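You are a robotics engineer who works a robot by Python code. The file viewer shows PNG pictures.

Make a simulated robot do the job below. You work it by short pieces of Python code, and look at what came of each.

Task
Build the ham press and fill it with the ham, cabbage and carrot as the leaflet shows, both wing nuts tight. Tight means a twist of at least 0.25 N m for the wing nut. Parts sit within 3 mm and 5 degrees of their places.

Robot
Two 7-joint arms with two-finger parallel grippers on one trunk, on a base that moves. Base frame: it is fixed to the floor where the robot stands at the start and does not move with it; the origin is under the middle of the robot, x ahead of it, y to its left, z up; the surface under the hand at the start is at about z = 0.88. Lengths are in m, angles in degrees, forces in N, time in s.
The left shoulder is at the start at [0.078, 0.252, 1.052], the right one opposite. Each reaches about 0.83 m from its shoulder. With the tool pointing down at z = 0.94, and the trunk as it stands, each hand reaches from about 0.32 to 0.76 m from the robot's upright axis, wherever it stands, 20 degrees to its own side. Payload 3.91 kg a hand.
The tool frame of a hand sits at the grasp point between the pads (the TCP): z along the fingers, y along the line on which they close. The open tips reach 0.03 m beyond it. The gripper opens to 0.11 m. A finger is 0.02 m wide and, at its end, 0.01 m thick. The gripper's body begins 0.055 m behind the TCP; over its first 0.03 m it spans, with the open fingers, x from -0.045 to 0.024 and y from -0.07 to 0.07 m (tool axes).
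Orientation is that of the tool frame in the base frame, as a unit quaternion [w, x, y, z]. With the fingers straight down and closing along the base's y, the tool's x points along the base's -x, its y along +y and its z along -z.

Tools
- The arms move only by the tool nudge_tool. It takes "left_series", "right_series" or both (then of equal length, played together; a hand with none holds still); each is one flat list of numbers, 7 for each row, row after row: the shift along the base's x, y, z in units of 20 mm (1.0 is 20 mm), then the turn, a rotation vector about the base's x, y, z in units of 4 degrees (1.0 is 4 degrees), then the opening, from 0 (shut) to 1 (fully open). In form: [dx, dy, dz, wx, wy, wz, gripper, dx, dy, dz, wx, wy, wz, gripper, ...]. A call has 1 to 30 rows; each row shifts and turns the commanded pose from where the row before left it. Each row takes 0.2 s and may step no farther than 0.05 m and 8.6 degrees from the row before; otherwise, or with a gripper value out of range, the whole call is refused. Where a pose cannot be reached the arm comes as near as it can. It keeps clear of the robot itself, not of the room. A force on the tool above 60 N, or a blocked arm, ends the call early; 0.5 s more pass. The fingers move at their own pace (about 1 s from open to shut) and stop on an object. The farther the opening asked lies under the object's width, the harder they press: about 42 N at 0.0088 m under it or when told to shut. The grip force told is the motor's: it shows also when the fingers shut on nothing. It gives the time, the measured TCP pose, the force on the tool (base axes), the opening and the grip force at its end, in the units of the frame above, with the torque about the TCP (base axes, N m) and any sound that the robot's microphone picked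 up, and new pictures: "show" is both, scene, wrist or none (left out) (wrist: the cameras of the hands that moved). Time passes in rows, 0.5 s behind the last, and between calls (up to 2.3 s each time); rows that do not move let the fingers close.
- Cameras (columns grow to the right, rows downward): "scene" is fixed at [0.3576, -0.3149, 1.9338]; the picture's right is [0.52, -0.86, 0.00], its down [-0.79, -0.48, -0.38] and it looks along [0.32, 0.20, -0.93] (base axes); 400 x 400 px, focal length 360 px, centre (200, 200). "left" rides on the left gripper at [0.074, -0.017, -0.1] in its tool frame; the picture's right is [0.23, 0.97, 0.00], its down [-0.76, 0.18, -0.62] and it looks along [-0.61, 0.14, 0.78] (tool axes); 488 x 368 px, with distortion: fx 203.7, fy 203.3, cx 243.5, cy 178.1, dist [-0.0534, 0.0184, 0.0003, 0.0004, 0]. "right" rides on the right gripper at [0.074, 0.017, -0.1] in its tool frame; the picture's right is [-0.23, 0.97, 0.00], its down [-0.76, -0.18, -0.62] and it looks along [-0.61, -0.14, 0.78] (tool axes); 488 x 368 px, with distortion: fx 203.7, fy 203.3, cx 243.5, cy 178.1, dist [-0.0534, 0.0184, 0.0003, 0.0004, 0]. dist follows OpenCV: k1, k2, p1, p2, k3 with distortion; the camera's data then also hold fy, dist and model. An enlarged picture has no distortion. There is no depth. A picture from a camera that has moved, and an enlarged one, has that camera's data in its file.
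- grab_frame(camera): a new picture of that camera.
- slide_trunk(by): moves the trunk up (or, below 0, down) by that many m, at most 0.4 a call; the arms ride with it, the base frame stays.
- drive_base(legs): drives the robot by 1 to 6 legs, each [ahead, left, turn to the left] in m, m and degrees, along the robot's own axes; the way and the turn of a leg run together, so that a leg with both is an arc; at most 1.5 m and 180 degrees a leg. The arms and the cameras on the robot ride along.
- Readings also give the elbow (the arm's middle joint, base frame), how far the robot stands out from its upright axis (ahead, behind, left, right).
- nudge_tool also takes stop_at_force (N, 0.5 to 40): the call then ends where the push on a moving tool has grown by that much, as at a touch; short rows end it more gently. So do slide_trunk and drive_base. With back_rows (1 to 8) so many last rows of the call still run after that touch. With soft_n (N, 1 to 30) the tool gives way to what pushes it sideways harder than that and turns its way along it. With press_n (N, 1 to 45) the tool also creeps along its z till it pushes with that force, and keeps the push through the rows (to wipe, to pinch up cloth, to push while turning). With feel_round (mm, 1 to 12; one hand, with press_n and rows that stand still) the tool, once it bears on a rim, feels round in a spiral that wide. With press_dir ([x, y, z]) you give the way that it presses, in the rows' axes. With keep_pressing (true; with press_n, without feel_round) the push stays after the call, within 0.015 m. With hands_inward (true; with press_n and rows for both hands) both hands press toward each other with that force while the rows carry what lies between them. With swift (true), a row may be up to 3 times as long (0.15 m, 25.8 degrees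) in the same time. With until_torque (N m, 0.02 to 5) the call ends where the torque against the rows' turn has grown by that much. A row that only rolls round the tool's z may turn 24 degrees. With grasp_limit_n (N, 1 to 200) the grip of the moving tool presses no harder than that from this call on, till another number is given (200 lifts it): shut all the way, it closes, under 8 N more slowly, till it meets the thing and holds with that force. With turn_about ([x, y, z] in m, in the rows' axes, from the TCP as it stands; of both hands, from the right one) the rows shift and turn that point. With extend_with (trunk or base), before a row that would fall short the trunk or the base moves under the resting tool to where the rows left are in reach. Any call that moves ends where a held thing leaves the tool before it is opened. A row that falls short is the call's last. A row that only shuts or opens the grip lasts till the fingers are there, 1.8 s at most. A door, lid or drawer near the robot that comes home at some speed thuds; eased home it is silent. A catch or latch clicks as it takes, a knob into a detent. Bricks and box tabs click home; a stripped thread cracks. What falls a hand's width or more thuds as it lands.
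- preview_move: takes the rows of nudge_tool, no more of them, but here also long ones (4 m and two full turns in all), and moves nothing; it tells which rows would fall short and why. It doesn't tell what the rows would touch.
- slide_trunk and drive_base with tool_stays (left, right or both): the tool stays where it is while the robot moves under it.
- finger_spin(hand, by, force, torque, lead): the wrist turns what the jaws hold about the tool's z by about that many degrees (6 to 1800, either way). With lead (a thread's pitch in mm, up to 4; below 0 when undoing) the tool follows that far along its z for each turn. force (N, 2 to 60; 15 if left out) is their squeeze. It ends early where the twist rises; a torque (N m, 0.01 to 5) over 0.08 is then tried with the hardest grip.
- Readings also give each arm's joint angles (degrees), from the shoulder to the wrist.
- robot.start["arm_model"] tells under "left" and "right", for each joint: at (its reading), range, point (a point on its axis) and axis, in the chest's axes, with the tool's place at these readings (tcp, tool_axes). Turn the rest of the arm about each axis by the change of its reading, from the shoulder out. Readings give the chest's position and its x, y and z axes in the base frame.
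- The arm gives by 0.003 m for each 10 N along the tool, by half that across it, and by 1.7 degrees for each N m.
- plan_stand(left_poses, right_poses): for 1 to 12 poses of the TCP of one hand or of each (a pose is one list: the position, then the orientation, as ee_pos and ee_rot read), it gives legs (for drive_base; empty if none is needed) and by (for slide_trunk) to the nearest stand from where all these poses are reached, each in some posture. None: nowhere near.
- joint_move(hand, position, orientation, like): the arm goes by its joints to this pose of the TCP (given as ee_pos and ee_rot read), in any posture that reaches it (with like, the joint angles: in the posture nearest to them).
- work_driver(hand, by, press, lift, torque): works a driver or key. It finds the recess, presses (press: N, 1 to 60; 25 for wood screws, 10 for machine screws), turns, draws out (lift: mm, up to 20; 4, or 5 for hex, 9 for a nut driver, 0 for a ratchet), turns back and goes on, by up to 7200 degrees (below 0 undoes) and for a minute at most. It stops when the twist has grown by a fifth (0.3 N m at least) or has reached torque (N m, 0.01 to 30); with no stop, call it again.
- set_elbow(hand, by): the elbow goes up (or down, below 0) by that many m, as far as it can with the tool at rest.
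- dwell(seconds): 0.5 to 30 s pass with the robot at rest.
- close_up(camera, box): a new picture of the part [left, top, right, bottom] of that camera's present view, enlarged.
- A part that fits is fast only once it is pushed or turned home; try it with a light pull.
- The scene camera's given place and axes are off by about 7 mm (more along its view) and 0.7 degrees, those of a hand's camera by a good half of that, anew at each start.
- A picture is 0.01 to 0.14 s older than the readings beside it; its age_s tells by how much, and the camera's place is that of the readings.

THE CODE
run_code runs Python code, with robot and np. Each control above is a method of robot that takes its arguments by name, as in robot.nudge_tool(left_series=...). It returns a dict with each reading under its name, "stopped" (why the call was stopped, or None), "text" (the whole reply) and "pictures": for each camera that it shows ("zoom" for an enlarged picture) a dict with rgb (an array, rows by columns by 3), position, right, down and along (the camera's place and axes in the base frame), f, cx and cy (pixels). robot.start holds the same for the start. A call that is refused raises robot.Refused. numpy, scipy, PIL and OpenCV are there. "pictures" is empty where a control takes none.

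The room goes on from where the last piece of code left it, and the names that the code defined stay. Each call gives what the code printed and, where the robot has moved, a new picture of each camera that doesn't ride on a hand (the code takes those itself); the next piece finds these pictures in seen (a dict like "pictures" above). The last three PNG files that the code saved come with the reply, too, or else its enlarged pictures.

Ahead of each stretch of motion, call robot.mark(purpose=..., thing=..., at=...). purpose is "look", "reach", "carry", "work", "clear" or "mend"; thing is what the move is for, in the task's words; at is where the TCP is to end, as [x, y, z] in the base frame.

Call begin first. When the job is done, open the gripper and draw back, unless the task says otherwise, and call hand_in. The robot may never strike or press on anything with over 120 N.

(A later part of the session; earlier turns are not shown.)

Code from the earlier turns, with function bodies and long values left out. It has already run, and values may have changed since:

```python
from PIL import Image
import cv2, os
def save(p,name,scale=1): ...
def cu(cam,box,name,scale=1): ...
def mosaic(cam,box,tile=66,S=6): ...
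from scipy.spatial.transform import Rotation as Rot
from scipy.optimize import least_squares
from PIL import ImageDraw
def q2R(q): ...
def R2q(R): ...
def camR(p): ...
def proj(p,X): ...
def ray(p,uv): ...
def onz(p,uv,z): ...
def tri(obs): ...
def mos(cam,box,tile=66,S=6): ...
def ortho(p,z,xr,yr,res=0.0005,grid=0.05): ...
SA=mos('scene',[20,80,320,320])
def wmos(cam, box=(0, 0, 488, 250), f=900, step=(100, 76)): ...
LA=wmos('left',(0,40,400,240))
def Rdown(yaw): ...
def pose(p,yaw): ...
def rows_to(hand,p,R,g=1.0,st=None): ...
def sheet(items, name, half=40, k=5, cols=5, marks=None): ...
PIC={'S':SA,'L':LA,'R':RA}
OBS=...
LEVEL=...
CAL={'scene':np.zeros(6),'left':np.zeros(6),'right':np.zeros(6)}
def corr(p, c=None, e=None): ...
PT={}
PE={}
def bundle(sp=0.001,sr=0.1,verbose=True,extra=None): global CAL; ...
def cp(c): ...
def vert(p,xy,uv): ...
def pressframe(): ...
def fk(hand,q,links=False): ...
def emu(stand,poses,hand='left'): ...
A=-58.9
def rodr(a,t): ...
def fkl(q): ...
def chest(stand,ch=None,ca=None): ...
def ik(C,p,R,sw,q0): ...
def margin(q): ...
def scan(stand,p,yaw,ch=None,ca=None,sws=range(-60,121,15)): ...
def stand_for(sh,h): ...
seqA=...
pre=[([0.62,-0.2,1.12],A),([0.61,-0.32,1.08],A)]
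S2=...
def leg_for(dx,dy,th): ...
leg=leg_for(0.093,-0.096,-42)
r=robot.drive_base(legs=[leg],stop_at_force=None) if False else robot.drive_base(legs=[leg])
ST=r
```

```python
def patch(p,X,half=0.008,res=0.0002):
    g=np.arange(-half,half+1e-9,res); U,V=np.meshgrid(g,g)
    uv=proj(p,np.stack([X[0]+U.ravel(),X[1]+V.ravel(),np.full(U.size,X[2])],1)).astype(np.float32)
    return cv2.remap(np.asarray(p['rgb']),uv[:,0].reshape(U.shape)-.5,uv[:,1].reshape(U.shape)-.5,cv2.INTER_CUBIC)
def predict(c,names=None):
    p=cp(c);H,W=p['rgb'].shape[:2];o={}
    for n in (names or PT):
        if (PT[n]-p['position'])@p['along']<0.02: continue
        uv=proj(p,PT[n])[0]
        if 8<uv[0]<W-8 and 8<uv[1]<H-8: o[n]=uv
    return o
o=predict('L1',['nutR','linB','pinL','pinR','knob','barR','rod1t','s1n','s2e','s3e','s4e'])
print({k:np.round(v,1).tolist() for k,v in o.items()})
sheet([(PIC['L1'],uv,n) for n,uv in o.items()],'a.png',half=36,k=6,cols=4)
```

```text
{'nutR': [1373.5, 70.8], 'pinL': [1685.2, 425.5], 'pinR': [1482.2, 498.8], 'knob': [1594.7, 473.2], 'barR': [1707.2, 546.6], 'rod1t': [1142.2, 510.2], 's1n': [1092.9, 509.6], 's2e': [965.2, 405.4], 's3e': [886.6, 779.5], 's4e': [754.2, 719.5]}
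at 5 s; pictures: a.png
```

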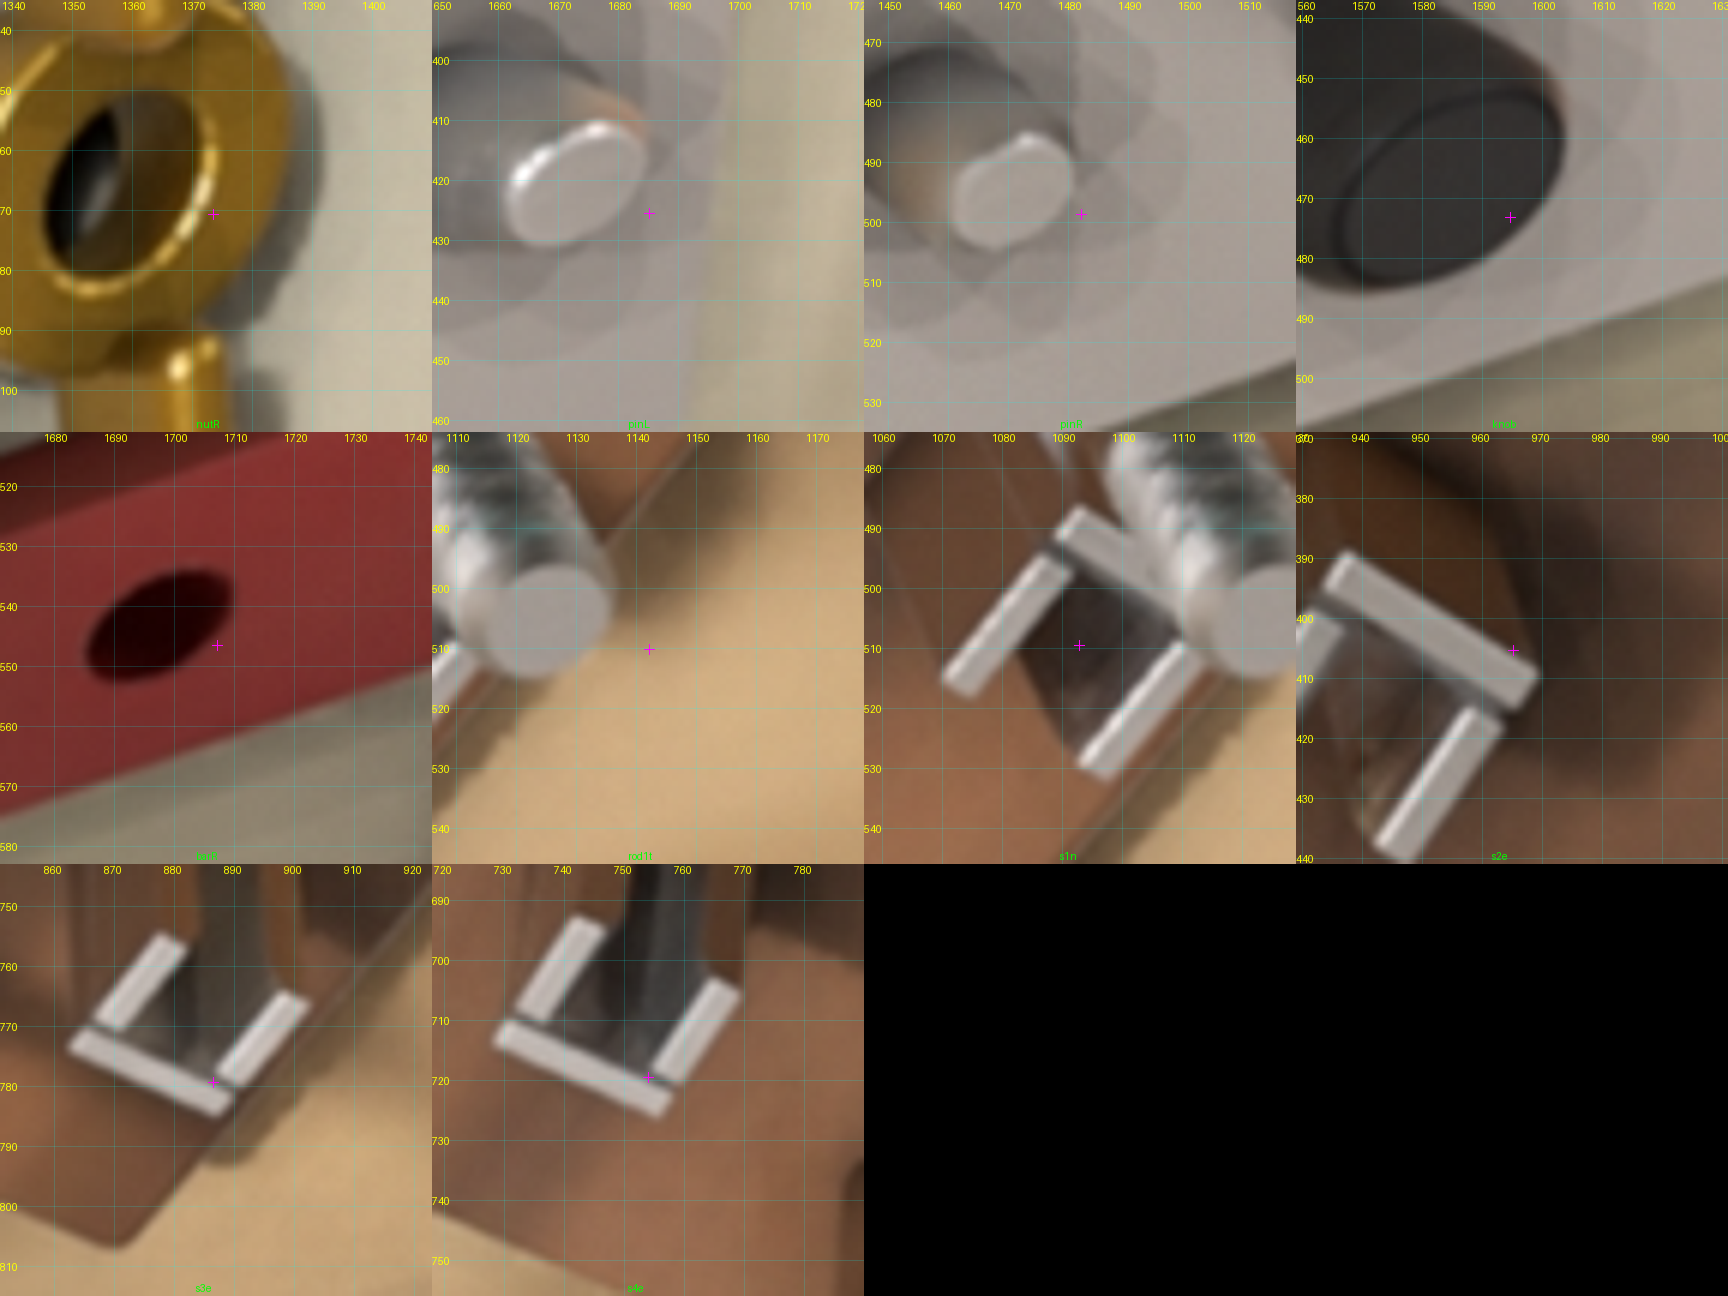

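```python
def addobs(c,d):
    for n,uv in d.items(): OBS.setdefault(n,{})[c]=tuple(uv)
addobs('L1',dict(nutR=(1359,66),pinL=(1673.3,421.3),pinR=(1471,495),knob=(1584.5,467.5),barR=(1697.5,543.4),rod1t=(1125.3,505.5),s1n=(1080.7,506.3),s1f=(1103,520.2),s2e=(951.5,402),s2f=(953,427.7),s3e=(876.2,777.7),s3n=(874.3,762.7),s3f=(894.8,772),s4e=(743.2,718),s4n=(739.4,701.4),s4f=(762,711.8)))
sheet([(PIC['L1'],(470,480),'f1a'),(PIC['L1'],(485,595),'f1b'),(PIC['L1'],(1180,630),'f2a'),(PIC['L1'],(1135,710),'f2b'),(PIC['L1'],(1613,593),'spA'),(PIC['L1'],(1501,646),'spB'),(SA,(1015,579),'spA'),(SA,(1099,613),'spB'),(SA,(1648,1042),'rod2'),(PIC['L1'],(1527,127),'linD'),(PIC['S1'],(823,923),'linD'),(PIC['S1'],(631,1050),'linC')],'a.png',half=30,k=7,cols=4)
bundle(sp=0.0015)
PC,PA,PB=pressframe(); print(PC,np.degrees(np.arctan2(PA[1],PA[0])),np.linalg.norm(PT['rod1t']-PT['rod2t']),PT['linA'],PT['sw1f'])
def camtool(p,st):
    R=q2R(st['left_ee_rot']); return R.T@(p['position']-np.array(st['left_ee_pos'])), R.T@camR(p)
print(camtool(PIC['L1'],ST)); print(camtool(LA,robot.start))
```

```text
scene [ 1.7  2.8 -9.9] [-0.29  0.19  0.36]
left [ 1.8 -1.1 -0.6] [0.24 0.02 0.27]
right [ 2.  -0.7  0.1] [ 0.01 -0.05 -0.2 ]
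L rms 0.20 worst wash2 0.4 (array([-0.8, -0.7,  0.1]), array([-0.01,  0.02,  0.01]))
L1 rms 0.32 worst knob 0.9 (array([ 1.1,  0.6, -0.1]), array([ 0.02, -0.01, -0.03]))
R rms 0.40 worst knob 1.6 (array([-0. ,  0.5, -0.1]), array([-0.02,  0.  ,  0.01]))
S rms 0.29 worst knob 0.8 
[ 0.6106 -0.3246  0.9346] -58.989929594024815 0.21929690547606948 [0.4799 0.058  0.8949] [0.8147 0.3273 0.9566]
(array([ 0.0738, -0.0184, -0.1007]), array([[ 0.2265, -0.7627, -0.6058],
       [ 0.974 ,  0.1781,  0.14  ],
       [ 0.0012, -0.6218,  0.7832]]))
(array([ 0.0728, -0.0163, -0.0997]), array([[ 0.2263, -0.761 , -0.608 ],
       [ 0.974 ,  0.1773,  0.1407],
       [ 0.0007, -0.6241,  0.7813]]))
at 5 s; pictures: a.png
```

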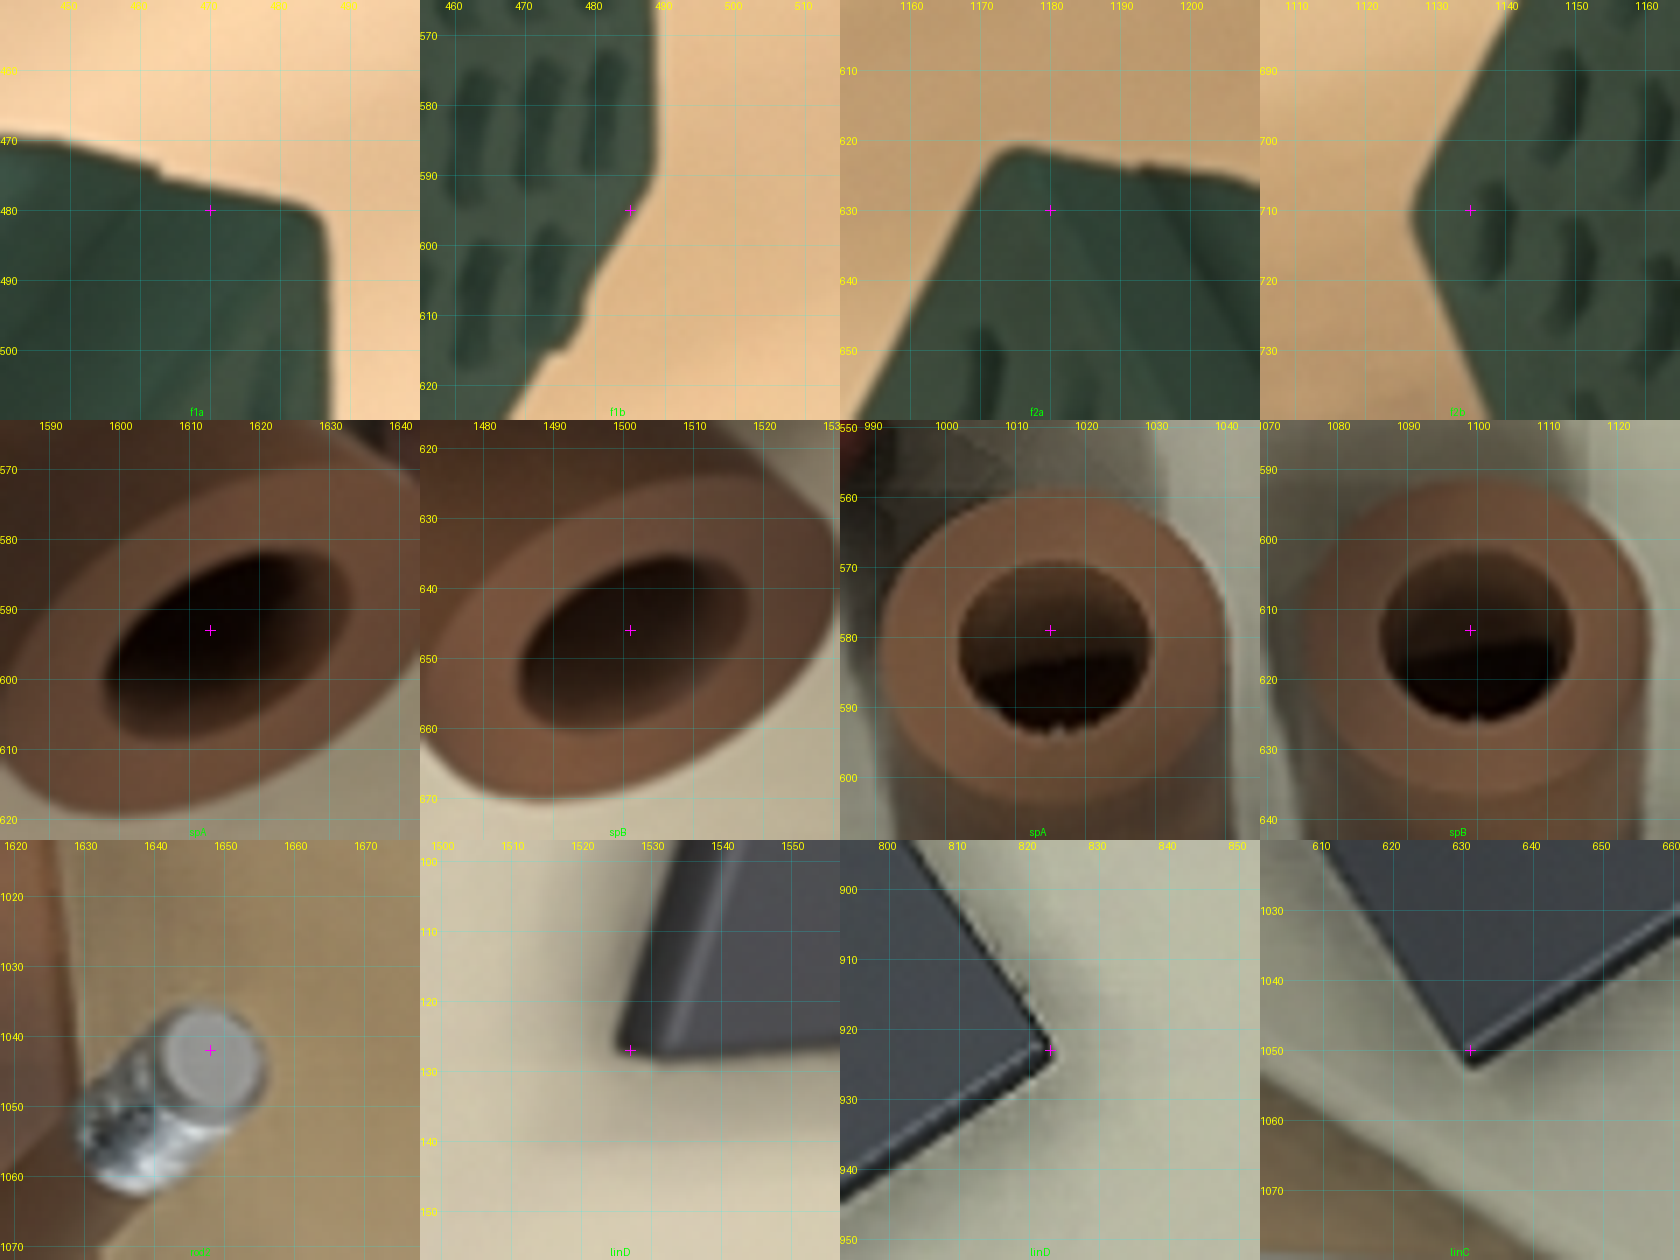

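```python
addobs('L1',dict(spA=(1615.5,595),spB=(1501.3,647.6),linD=(1531,128.5)))
addobs('S',dict(spA=(1015.6,581.3),spB=(1099.7,613.7),rod2t=(1648.4,1043),linD=(822.8,921.5),linC=(631,1050)))
LEVEL+= [['spA','spB']]; LEVEL[3].append('linD')
# finger tip corners in the left camera (normalised), tool frame nominal camera
NOMR=(camtool(PIC['L1'],ST)[1]+camtool(LA,robot.start)[1])/2; u,s,vt=np.linalg.svd(NOMR); NOMR=u@vt
NOMP=np.array([0.0737,-0.0172,-0.1])
def toolcam(p,c=None):
    q=dict(p); q.update(position=NOMP.copy(),right=NOMR[:,0],down=NOMR[:,1],along=NOMR[:,2],cam='left'); return corr(q,c)
FUV=np.array([(486.5,479.7),(489,591),(1172.7,620.3),(1125.7,711)])
def fing(x,c=None):
    w,h,z=x; return (proj(toolcam(PIC['L1'],c),[[w,-h,z],[-w,-h,z],[w,h,z],[-w,h,z]])-FUV).ravel()
s=least_squares(lambda x:fing(x),[0.01,0.055,0.03]); print(s.x,s.fun)
s=least_squares(lambda x:np.r_[fing(x[:3],np.r_[x[3:],CAL['left'][3:]]),(x[1]-.055)/.0003,(x[2]-.03)/.0005],[0.01,0.055,0.03,0,0,0]); print(s.x,s.fun)
def Rof(yaw,pitch=0,roll=0): return Rdown(yaw)@Rot.from_euler('y',pitch,degrees=True).as_matrix()@Rot.from_euler('x',roll,degrees=True).as_matrix()
def ypr(R,near=0):
    M=np.diag([-1.,1,-1]); e=Rot.from_matrix(R@M).as_euler('ZYX',degrees=True)
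    return np.array([e[0]+360*round((near-e[0])/360),e[1],-e[2]])
print(ypr(Rof(30,10,5)),ypr(q2R(ST['left_ee_rot'])))
CMD=np.r_[0.4797,-0.288,1.1797,-41.2,0,0,1.0]   # x y z yaw pitch roll grip
LOG=[]
def mkrows(W):
    rows=[];prev=CMD
    for w in W:
        rv=np.degrees(Rot.from_matrix(Rof(*w[3:6])@Rof(*prev[3:6]).T).as_rotvec())
        rows+=[float(v) for v in (w[:3]-prev[:3])/0.02]+[float(v) for v in rv/4]+[float(np.clip(w[6],0,1))]; prev=w
    return rows
def wp(p=None,yaw=None,pitch=None,roll=None,g=None,d=None,base=None):
    w=(CMD if base is None else base).copy()
    if p is not None: w[:3]=p
    if d is not None: w[:3]+=d
    for i,v in ((3,yaw),(4,pitch),(5,roll),(6,g)):
        if v is not None: w[i]=v
    return w
def flow(ways,v=0.045,w=8.0,sm=3):
    P=np.array([CMD]+list(ways))
    seg=[max(np.linalg.norm(b[:3]-a[:3])/v,np.linalg.norm(b[3:6]-a[3:6])/w,1e-6) for a,b in zip(P,P[1:])]
    s=np.r_[0,np.cumsum(seg)]; n=max(1,int(np.ceil(s[-1]))); K=10
    tt=np.arange(0,(n+sm-1)*K+1)/K
    off=np.linspace(0,sm-1,(sm-1)*K+1) if sm>1 else np.array([0.])
    out=[]
    for t in range(1,n+sm):
        u=np.clip((t-off)*s[-1]/n,0,s[-1]); out.append(np.array([np.interp(u,s,P[:,i]).mean() for i in range(7)]))
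    return out
def state(r,lab=''):
    p=np.array(r['left_ee_pos']);e=ypr(q2R(r['left_ee_rot']),CMD[3])
    print(lab,'t',r['clock'],'stop',r['stopped'],'| pos',p,'err mm',np.round((p-CMD[:3])*1000,1),'ypr',np.round(e,1),'F',r['left_wrist_force'],'M',r['left_moment'],'w',r['left_gripper_width'],'gf',r['left_grasp_force'],'q',r['left_joint angles'],'elb',r['left_elbow'])
    ex={k:v for k,v in r.items() if k not in robot.start and k not in('pictures',)}
    if ex: print('   ',ex)
def run(W,lab='',check=True,**kw):
    global CMD,ST
    W=list(W)
    while W:
        part,W=W[:30],W[30:]
        rows=mkrows(part)
        if check:
            t=robot.preview_move(left_series=rows)['text']
            if 'every row' not in t: print('PREVIEW',t); raise RuntimeError('not in reach')
        r=robot.nudge_tool(left_series=rows,**kw); ST=r
        if r['stopped'] is None: CMD=part[-1].copy(); LOG.append((CMD.copy(),np.array(r['left_ee_pos']),ypr(q2R(r['left_ee_rot']),CMD[3])))
        else:
            CMD=np.r_[r['left_ee_pos'],ypr(q2R(r['left_ee_rot']),CMD[3]),part[-1][6]]; state(r,lab); return r
    state(r,lab); return r
robot.mark(purpose='reach',thing='side wall',at=[0.811,0.2425,0.969])
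r=run(flow([wp([0.68,0.0,1.14],-68,g=0.6),wp([0.811,0.2425,1.03],-90,g=0.3)]))
PIC['L2']=wmos('left',(60,0,440,240)); save(PIC['L2'],'a.png')
```

```text
[0.0098 0.0562 0.0308] [-0.6422 -0.4011 -1.0269 -0.3839 -0.8558  0.5587 -1.565   0.2443]
[ 0.0096  0.055   0.03    0.0016 -0.001   0.0022] [ 0.3015 -0.3914 -0.1596 -0.4241  0.28    0.6273 -0.4879  0.2636  0.      0.    ]
[30. 10.  5.] [-41.2194  -0.1073  -0.0403]
 t 9.2 stop None | pos [0.8106 0.2403 1.0289] err mm [-0.4 -2.2 -1.1] ypr [-90.   -0.2   0.1] F [-1.2, 0.4, -0.1] M [-0.03, 0.02, 0.0] w 0.0336 gf 0.2 q [108.2, 96.2, -81.0, 74.8, 89.0, -95.6, -70.0] elb [0.5143, 0.3173, 1.1875]
    {"left joints allow a turn about the tool's z of": [100.0, -240.0]}
at 9 s; pictures: scene, a.png
```

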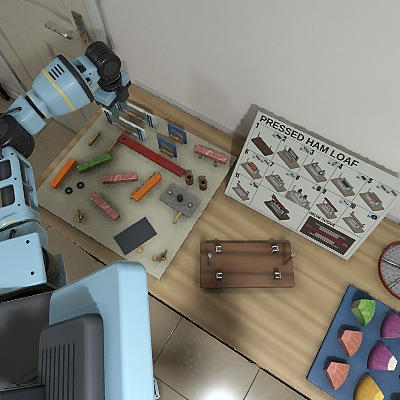

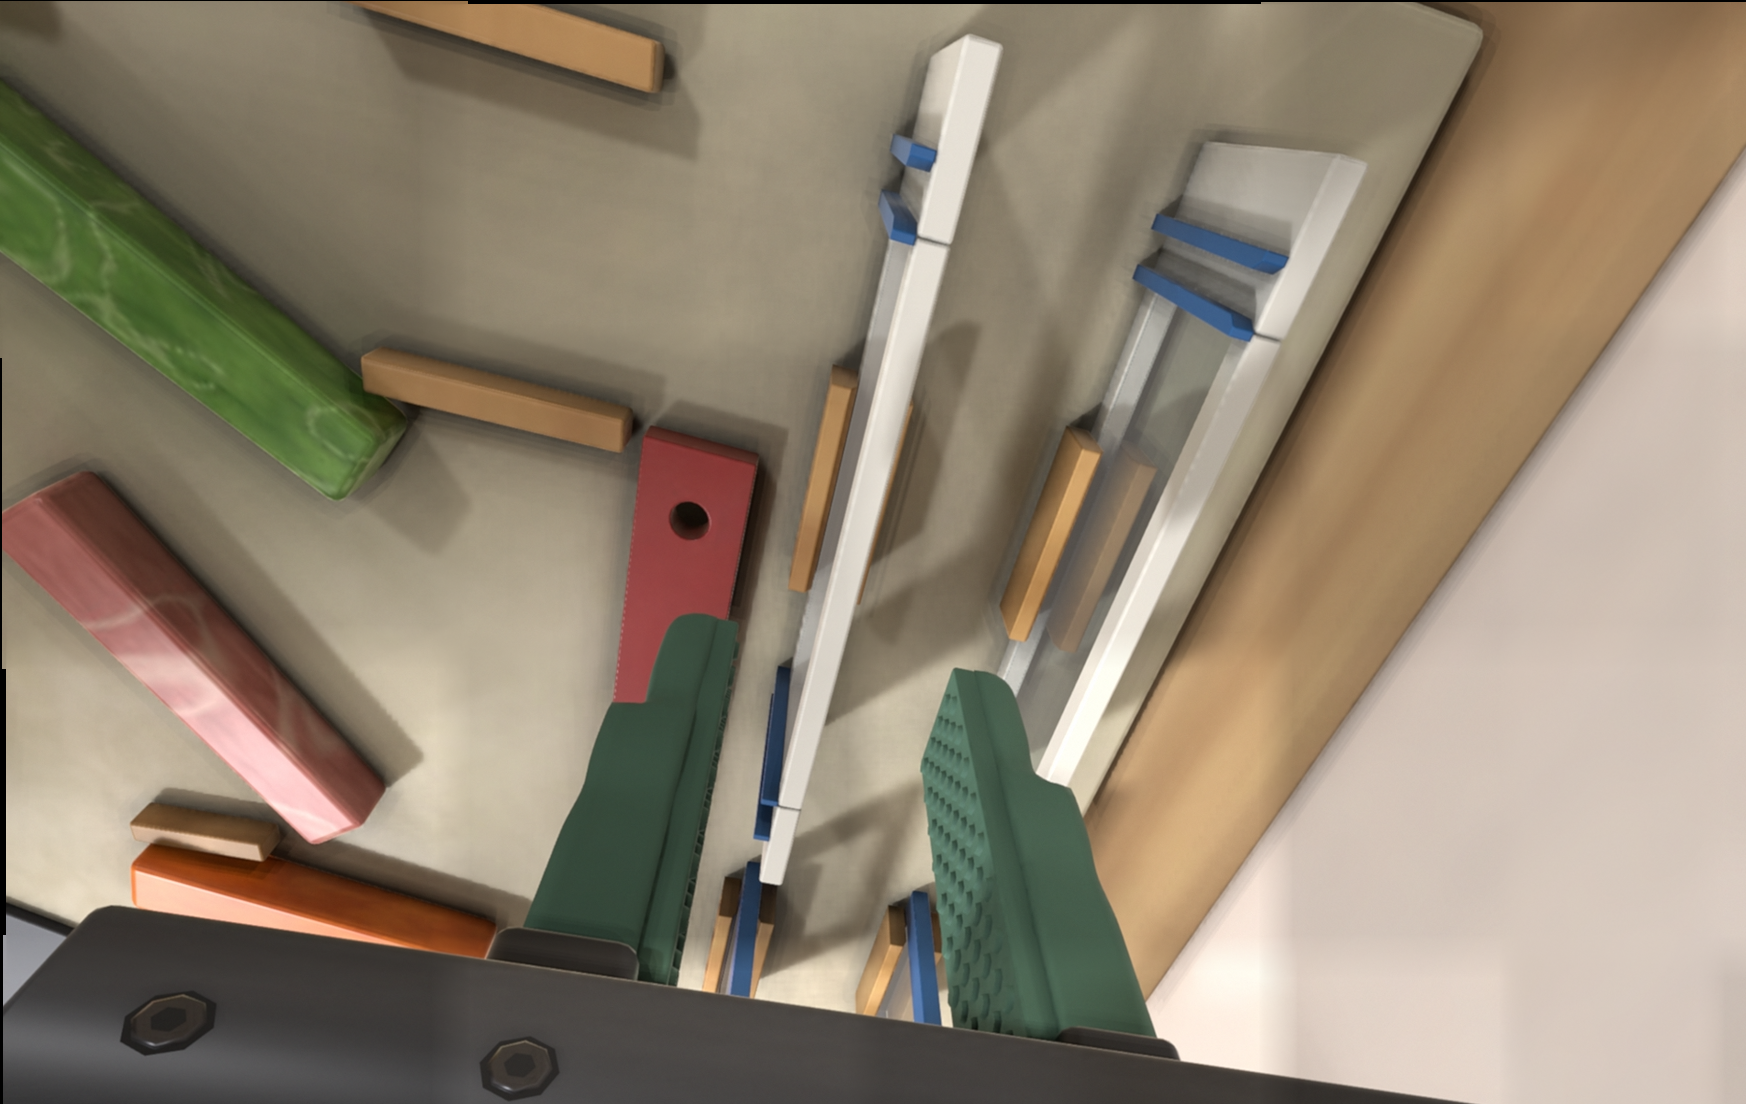

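```python
addobs('S',dict(sw1Rf=(749.5,299.5),sw1Rn=(743.5,307.5),sw2Rf=(811.5,219),sw2Rn=(806,227),e1Lf=(828.5,342),e1Ln=(823,350),e1Rf=(937.5,400),e1Rn=(932.5,409),e2Lf=(890,260.5),e2Ln=(884.5,268),e2Rf=(997.5,316.5),e2Rn=(993,325)))
LEVEL[5]+=['sw1Rf','sw1Rn','sw2Rf','sw2Rn','e1Lf','e1Ln','e1Rf','e1Rn','e2Lf','e2Ln','e2Rf','e2Rn']
P2=PIC['L2']
sheet([(P2,(985,45),'sw1'),(P2,(772,880),'sw1R'),(P2,(1350,165),'sw2'),(P2,(689,520),'barL'),(P2,(755,865),'e1L'),(P2,(920,895),'e2L'),(P2,(935,240),'seam'),(P2,(790,808),'seam')],'a.png',half=30,k=7,cols=4)
print({k:np.round(v,1).tolist() for k,v in predict('L2',['sw1f','sw1n','sw2f','sw2n','barL']).items()})
```

```text
{'sw1f': [983.3, 42.5], 'sw1n': [944.1, 32.1], 'sw2f': [1350.1, 162.3], 'sw2n': [1314.4, 152.9], 'barL': [675.8, 521.4]}
at 9 s; pictures: a.png
```

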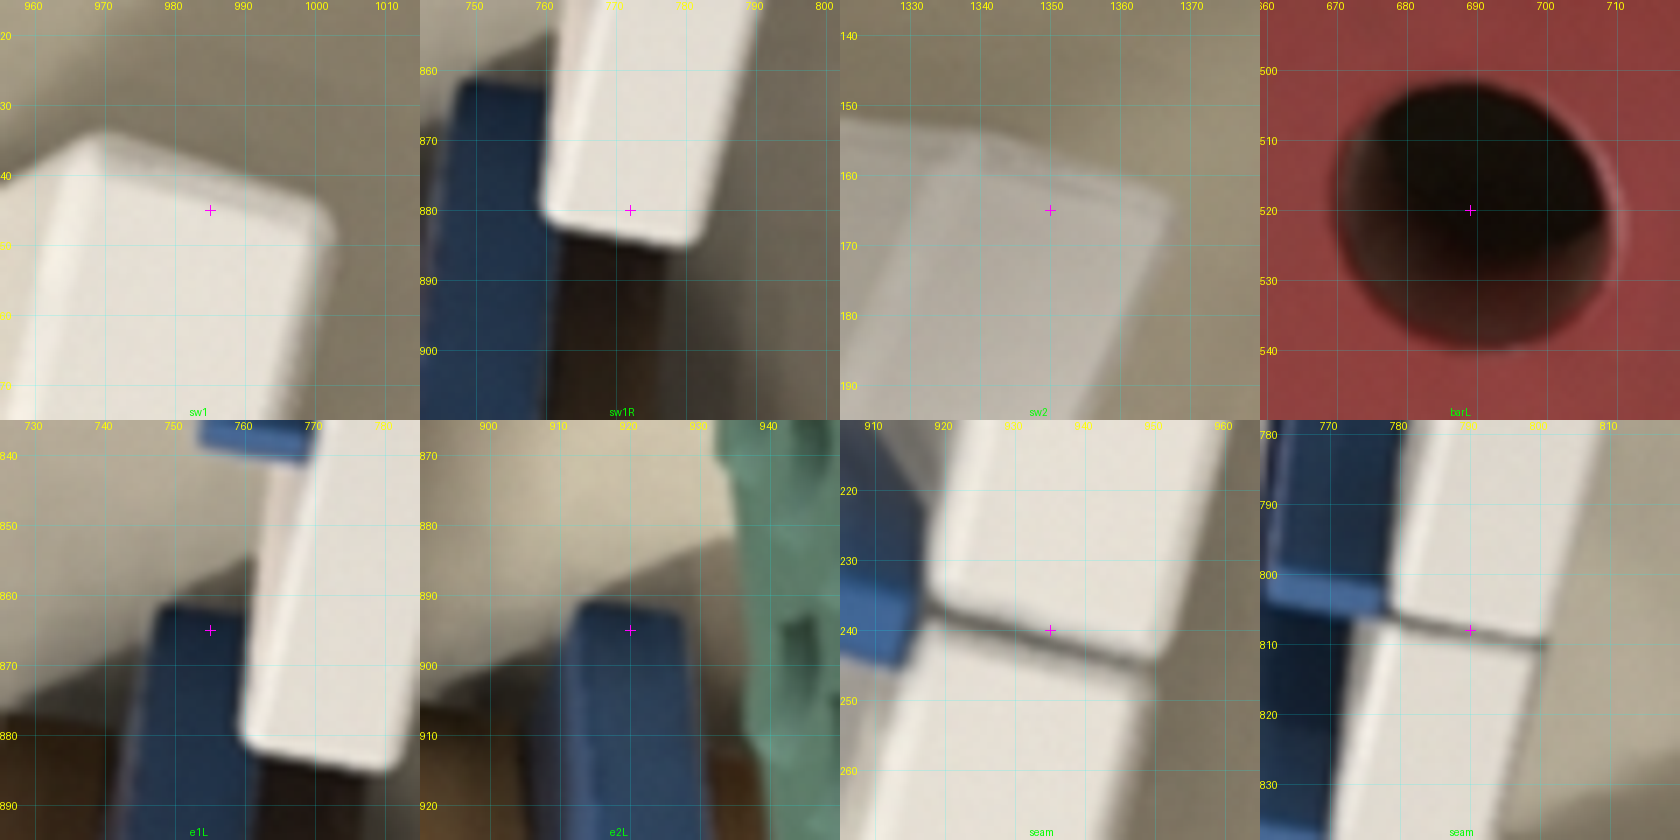

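```python
addobs('L2',dict(sw1n=(966,33.5),sw1f=(1005,44.5),sw1Rn=(759,882),sw1Rf=(782,886),sw2n=(1335,153.5),sw2f=(1369.5,163),barL=(689.3,520.7)))
PIC['L2']['sig']=1.5
def implied(p):
    R=camR(p)@NOMR.T; return p['position']-R@NOMP, ypr(R,CMD[3])
def fkpos(st):
    p,R,_,_=fkl(np.array(st['left_joint angles'])); ca=np.array(st['chest axes']); return np.array(st['chest position'])+ca.T@p
print(CMD,implied(PIC['L2']),ST['left_ee_pos'],fkpos(ST))
def fextra(C,E,X):
    return (C['left'][:3]-[0.0016,-0.001,0.0015])/[0.0005,0.0005,0.0012]
bundle(sp=0.001,extra=fextra)
for n in ['sw1n','sw1f','sw1Rn','sw1Rf','sw2n','sw2f','sw2Rn','sw2Rf','linA','wash1','barL']: print(n,PT[n])
PC,PA,PB=pressframe(); print(PC,np.degrees(np.arctan2(PA[1],PA[0])),np.linalg.norm(PT['rod1t']-PT['rod2t']))
print(implied(corr(PIC['L2'],np.zeros(6),PE['L2'])))
```

```text
[  0.811    0.2425   1.03   -90.       0.       0.       0.3   ] (array([0.8122, 0.24  , 1.0288]), array([-89.9829,  -0.0083,   0.0478])) [0.8106, 0.2403, 1.0289] [0.8122 0.2403 1.0288]
scene [  2.5   2.7 -10.9] [-0.3   0.24  0.5 ]
left [ 1.6 -1.   0.9] [ 0.23 -0.06  0.38]
right [ 1.8 -1.1  1.2] [-0.   -0.12 -0.09]
L rms 0.21 worst wash2 0.4 (array([-0.6, -0.5,  0.2]), array([-0.01,  0.03, -0.  ]))
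L1 rms 0.30 worst knob 0.9 (array([ 0.7,  0.3, -0.1]), array([ 0.02, -0.02, -0.03]))
L2 rms 0.17 worst sw1Rn 0.3 (array([-0.1,  0.1, -0. ]), array([0., 0., 0.]))
R rms 0.42 worst knob 1.7 (array([ 0. ,  0.2, -0.2]), array([-0.02,  0.  , -0.  ]))
S rms 0.27 worst knob 0.8 
sw1n [0.812  0.3269 0.9546]
sw1f [0.8179 0.327  0.9547]
sw1Rn [0.81   0.1569 0.9547]
sw1Rf [0.8159 0.1569 0.9547]
sw2n [0.8718 0.3261 0.9546]
sw2f [0.8777 0.3262 0.9547]
sw2Rn [0.8698 0.1562 0.9547]
sw2Rf [0.8756 0.1565 0.9547]
linA [0.4815 0.0579 0.8926]
wash1 [0.5342 0.2705 0.8923]
barL [0.7764 0.2252 0.8988]
[ 0.6115 -0.3262  0.9325] -59.139948773649884 0.22008026019702137
(array([0.8121, 0.2401, 1.0288]), array([-89.981 ,  -0.0035,   0.0521]))
at 9 s; pictures: none, as the robot has not moved
```

```python
def sync(extra=None):
    # move my book-keeping of the commanded pose onto the measured one (no motion)
    global CMD
    p=robot.grab_frame(camera='left')['pictures']['left']; ip,ie=implied(p); fp=fkpos(ST); rp=np.array(ST['left_ee_pos'])
    print('  cam',np.round((ip-CMD[:3])*1000,1),np.round(ie-CMD[3:6],2),'fk',np.round((fp-CMD[:3])*1000,1),'read',np.round((rp-CMD[:3])*1000,1))
    return ip,ie,fp,rp
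CMD[:3]+=[0.0007,-0.0022,-0.0011]
c=np.mean([PT[n] for n in('sw1n','sw1f','sw1Rn','sw1Rf')],0)
robot.mark(purpose='reach',thing='side wall',at=[c[0],c[1],c[2]+0.012])
W=flow([wp([c[0],c[1],1.0],-90.7),wp([c[0],c[1],c[2]+0.012],-90.7,g=0.2)],v=0.02)
r=run(W); sync()
r=run([wp(g=0)],grasp_limit_n=35); sync()
PIC['L3']=wmos('left',(160,0,380,200)); save(PIC['L3'],'a.png')
```

```text
t 11.1 stop None | pos [0.8131 0.2426 0.9669] err mm [-0.9  0.7  0.2] ypr [-90.6   0.1   0.4] F [-0.7, -0.1, 0.7] M [0.01, -0.02, 0.03] w 0.0216 gf 0.1 q [102.3, 96.0, -87.1, 74.0, 92.8, -84.4, -71.4] elb [0.5191, 0.3175, 1.1846]
    {"left joints allow a turn about the tool's z of": [100.0, -240.0]}
  cam [-0.7  0.1  0.5] [0.08 0.04 0.27] fk [-0.3  1.2  0.6] read [-0.9  0.7  0.2]
 t 12.5 stop None | pos [0.8131 0.2423 0.9668] err mm [-0.9  0.4  0.1] ypr [-90.8   0.2   0. ] F [-0.6, 0.0, -0.2] M [-0.03, 0.0, -0.03] w 0.0051 gf 39.3 q [102.2, 96.2, -87.1, 74.5, 92.5, -84.1, -71.1] elb [0.5127, 0.3162, 1.189]
    {'left_mean force': [-0.02, -0.12, 0.04], 'right_mean force': [-0.13, -0.02, -0.14], "left joints allow a turn about the tool's z of": [100.0, -240.0]}
  cam [ 0.   0.3 -0.6] [ 0.09  0.21 -0.11] fk [-0.6  1.2  0.3] read [-0.9  0.4  0.1]
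at 13 s; pictures: scene, a.png
```

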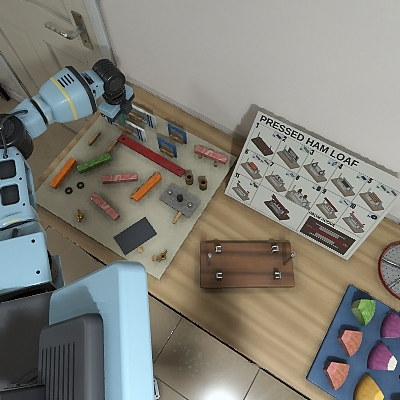

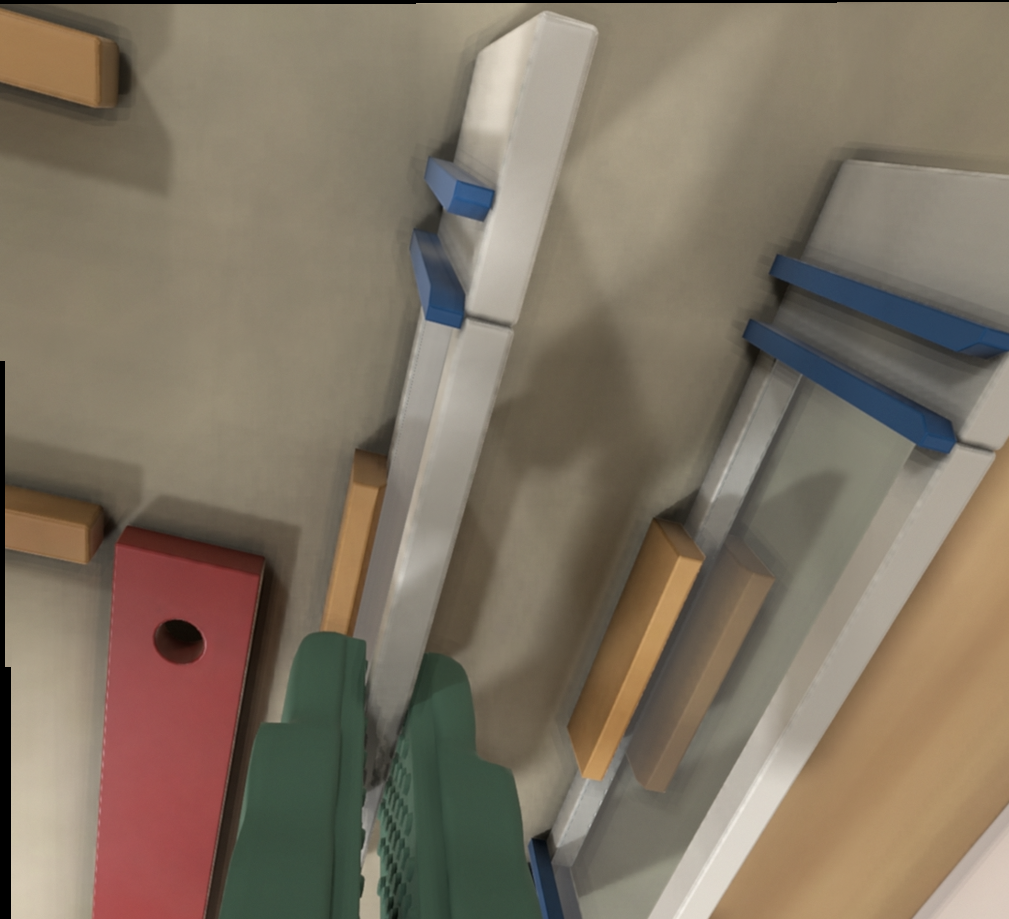

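```python
def boxedges(c,R,h):
    V=np.array([[i,j,k] for i in(-1,1) for j in(-1,1) for k in(-1,1)])*np.array(h)@np.array(R).T+c
    return [(V[a],V[b]) for a in range(8) for b in range(a+1,8) if bin(a^b).count('1')==1]
def circ(c,r,R=np.eye(3),n=32):
    P=[np.array(c)+R@np.array([r*np.cos(t),r*np.sin(t),0]) for t in np.linspace(0,2*np.pi,n+1)]; return list(zip(P,P[1:]))
def overlay(p,E,name=None,box=None,k=1,col=(255,0,255,200)):
    im=Image.fromarray(np.asarray(p['rgb'])); box=box or (0,0,im.width,im.height); box=[int(b) for b in box]
    im=im.crop(box); im=im.resize((int(im.width*k),int(im.height*k)),Image.BICUBIC); d=ImageDraw.Draw(im,'RGBA')
    for e in E:
        a,b=e[:2]
        if min((a-p['position'])@p['along'],(b-p['position'])@p['along'])<0.01: continue
        uv=(proj(p,[a,b])-box[:2])*k; d.line([*uv[0],*uv[1]],fill=e[2] if len(e)>2 else col)
    if name: im.save(name)
    return im
def Rz(a): return Rot.from_euler('z',a,degrees=True).as_matrix()
tc=toolcam(PIC['L3'])
for uv in [(543,10.5),(602,26.5),(465,316),(515,325)]: print(onz(tc,uv,0.012))
overlay(tc,boxedges([0,0,0.012+0.0325],np.eye(3),[0.085,0.003,0.0325]),'a.png',box=(300,0,700,400),k=2.5)
PY=np.degrees(np.arctan2(PA[1],PA[0]))
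def pp(a,b,z): return np.r_[(PC+a*PA+b*PB)[:2],z]
ZS=PC[2]
tgt=pp(0,0.038,ZS+0.006+0.077)
robot.mark(purpose='carry',thing='side wall',at=[float(v) for v in pp(0,0.038,0.979)])
W=flow([wp(d=[0,0,0.035])],v=0.018,sm=2)
W0=CMD.copy(); CMD=W[-1].copy()
W+=flow([wp([0.79,0.22,1.06]),wp(pp(-0.06,0.13,1.065),-64),wp(pp(0,0.042,1.04),PY),wp(tgt,PY)]); CMD=W0
r=run(W); sync()
PIC['L4']=wmos('left',(100,0,440,240)); save(PIC['L4'],'b.png')
PIC['S2']=mos('scene',[190,225,310,300]); PIC['S2']['cam']='scene'; save(PIC['S2'],'c.png',2)
```

```text
[ 0.0845 -0.0027  0.012 ]
[0.0847 0.003  0.012 ]
[ 0.0591 -0.0029  0.012 ]
[0.0595 0.0027 0.012 ]
 t 17.0 stop None | pos [ 0.643  -0.3069  1.0142] err mm [-1.1 -0.2 -1.3] ypr [-59.3  -0.   -0.2] F [0.4, 0.5, -1.5] M [0.03, -0.01, -0.01] w 0.0051 gf 39.2 q [108.6, 35.6, -81.8, 87.1, 87.0, -96.4, 33.2] elb [0.6252, -0.0022, 1.1689]
    {"left joints allow a turn about the tool's z of": [200.0, -140.0]}
  cam [ 0.2 -0.1 -0.5] [-0.14  0.01 -0.2 ] fk [-0.5 -0.4 -0.1] read [-1.1 -0.2 -1.3]
at 17 s; pictures: scene, a.png, b.png, c.png
```

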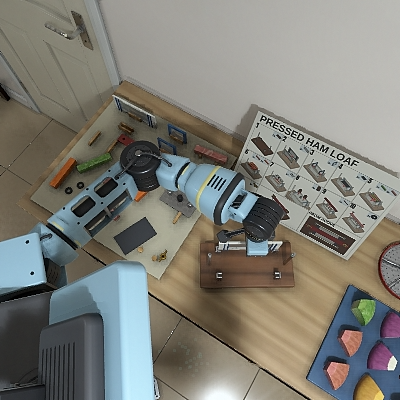

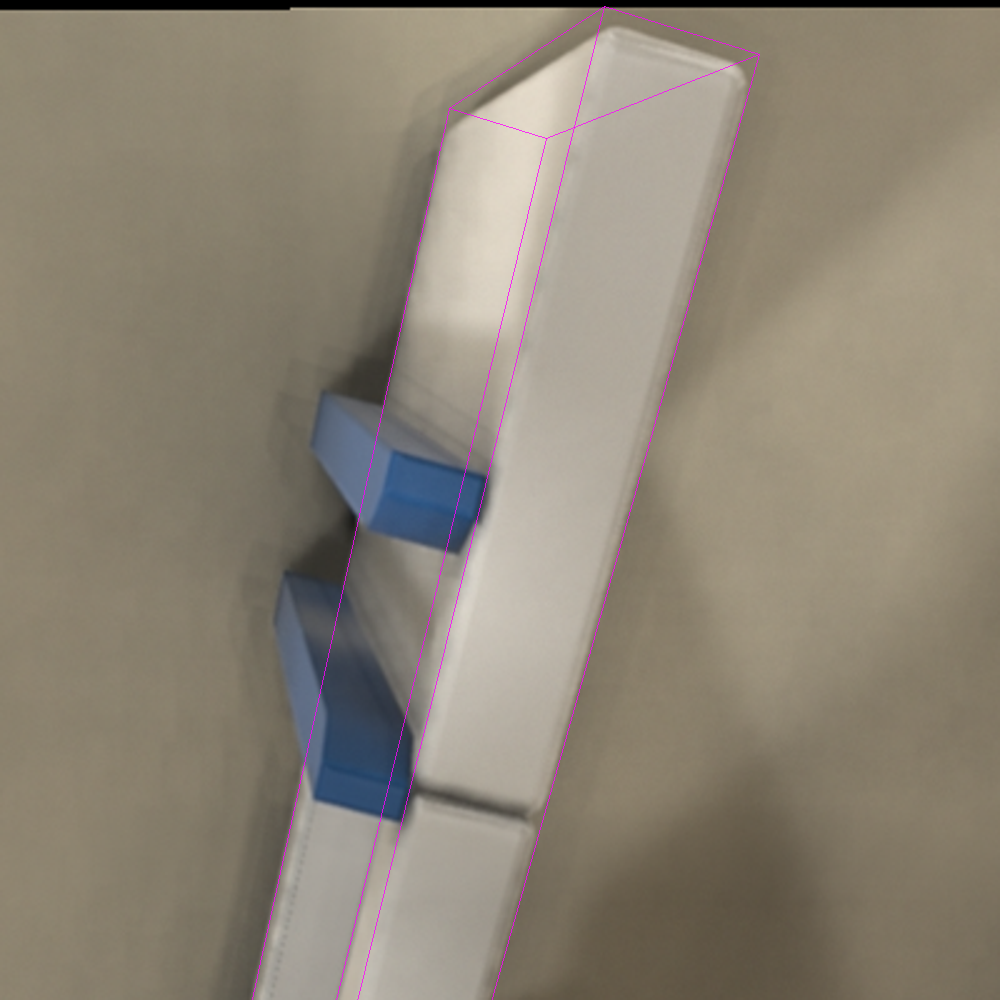

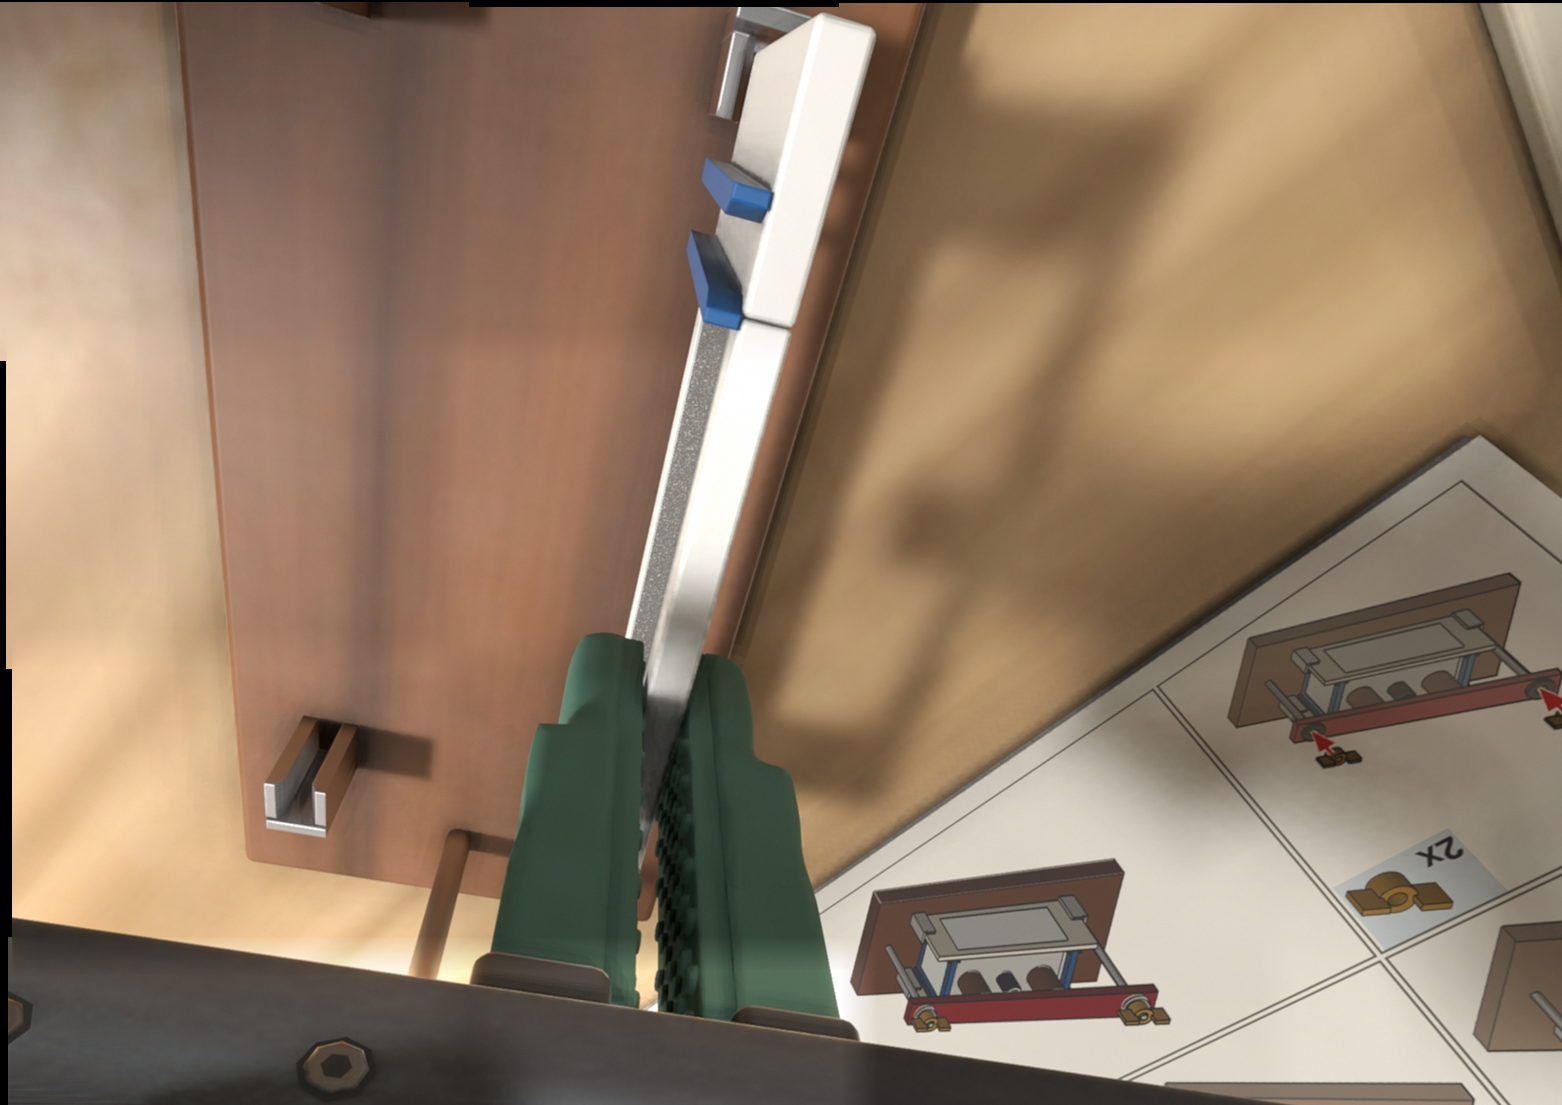

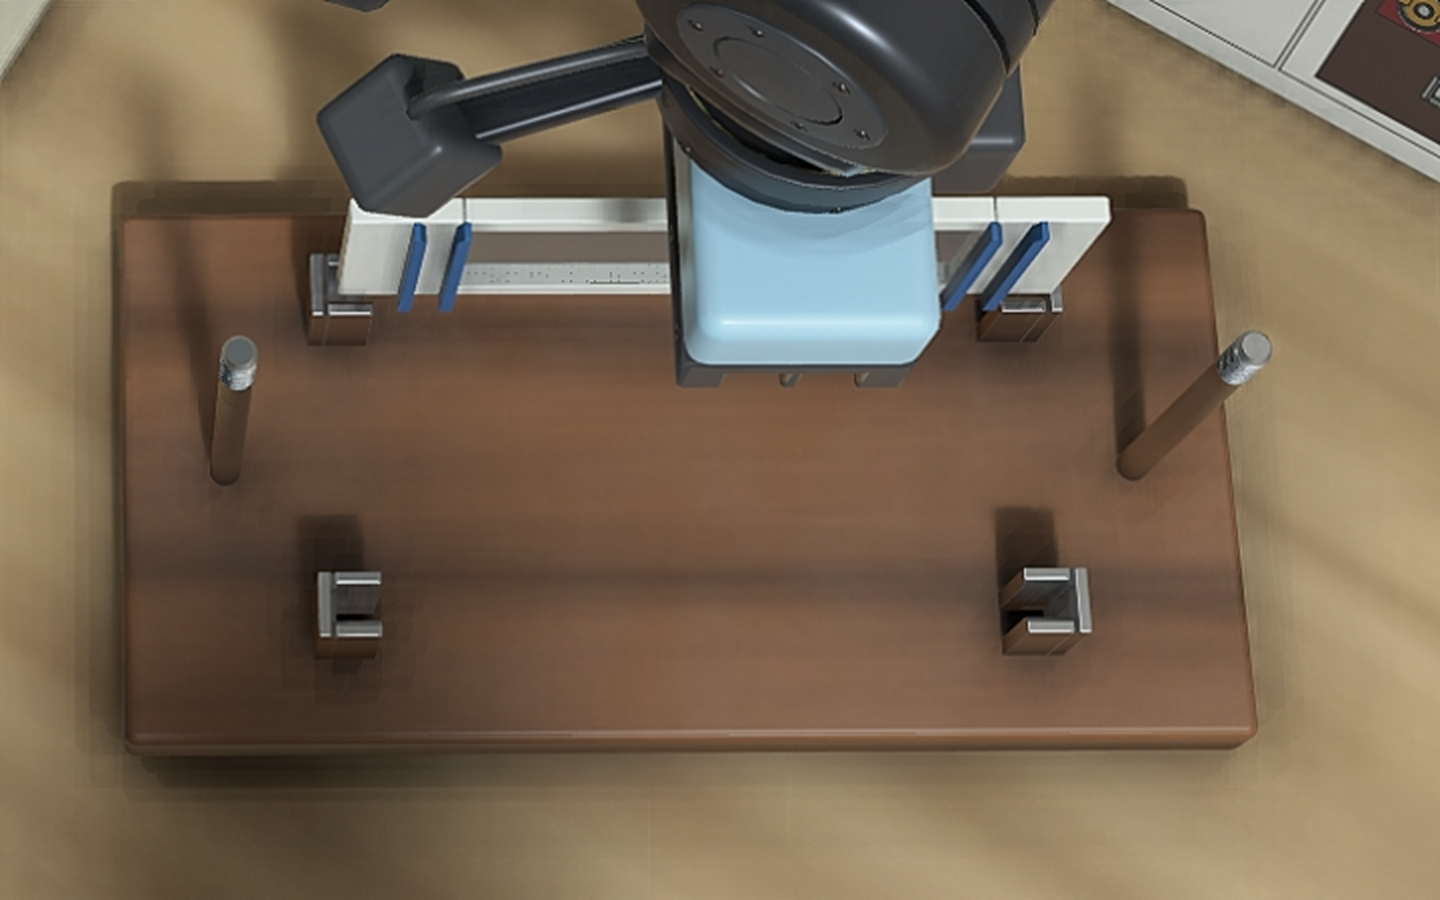

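```python
def cmdcam(p,cmd=None):
    cmd=CMD if cmd is None else cmd
    R=Rof(*cmd[3:6]); q=dict(p); Rc=R@NOMR; q.update(position=cmd[:3]+R@NOMP,right=Rc[:,0],down=Rc[:,1],along=Rc[:,2]); return q
def avgcam(c):
    # picture pose: mean of commanded and reported
    p=PIC[c]; ip,ie=implied(p); m=CMD.copy(); m[:3]=0.5*CMD[:3]+0.25*ip+0.25*fkpos(ST); m[3:6]=0.5*(CMD[3:6]+ie)
    PIC[c]=cmdcam(p,m); PIC[c].update(sp=0.0005,sig=1.2,cmd=CMD.copy())
avgcam('L4')
o=predict('L4',['s1n','s4n','s4f','s4e']); print(o)
sheet([(PIC['L4'],(745,60),'s1'),(PIC['L4'],(297,810),'s4')],'a.png',half=65,k=6,cols=2)
sheet([(PIC['S2'],(180,130),'L'),(PIC['S2'],(530,130),'R')],'b.png',half=45,k=9,cols=2)
```

```text
{'s1n': array([726.0555,  80.4564]), 's4n': array([266.3179, 799.7259]), 's4f': array([316.3272, 808.0001]), 's4e': array([292.0046, 827.8713])}
at 17 s; pictures: a.png, b.png
```

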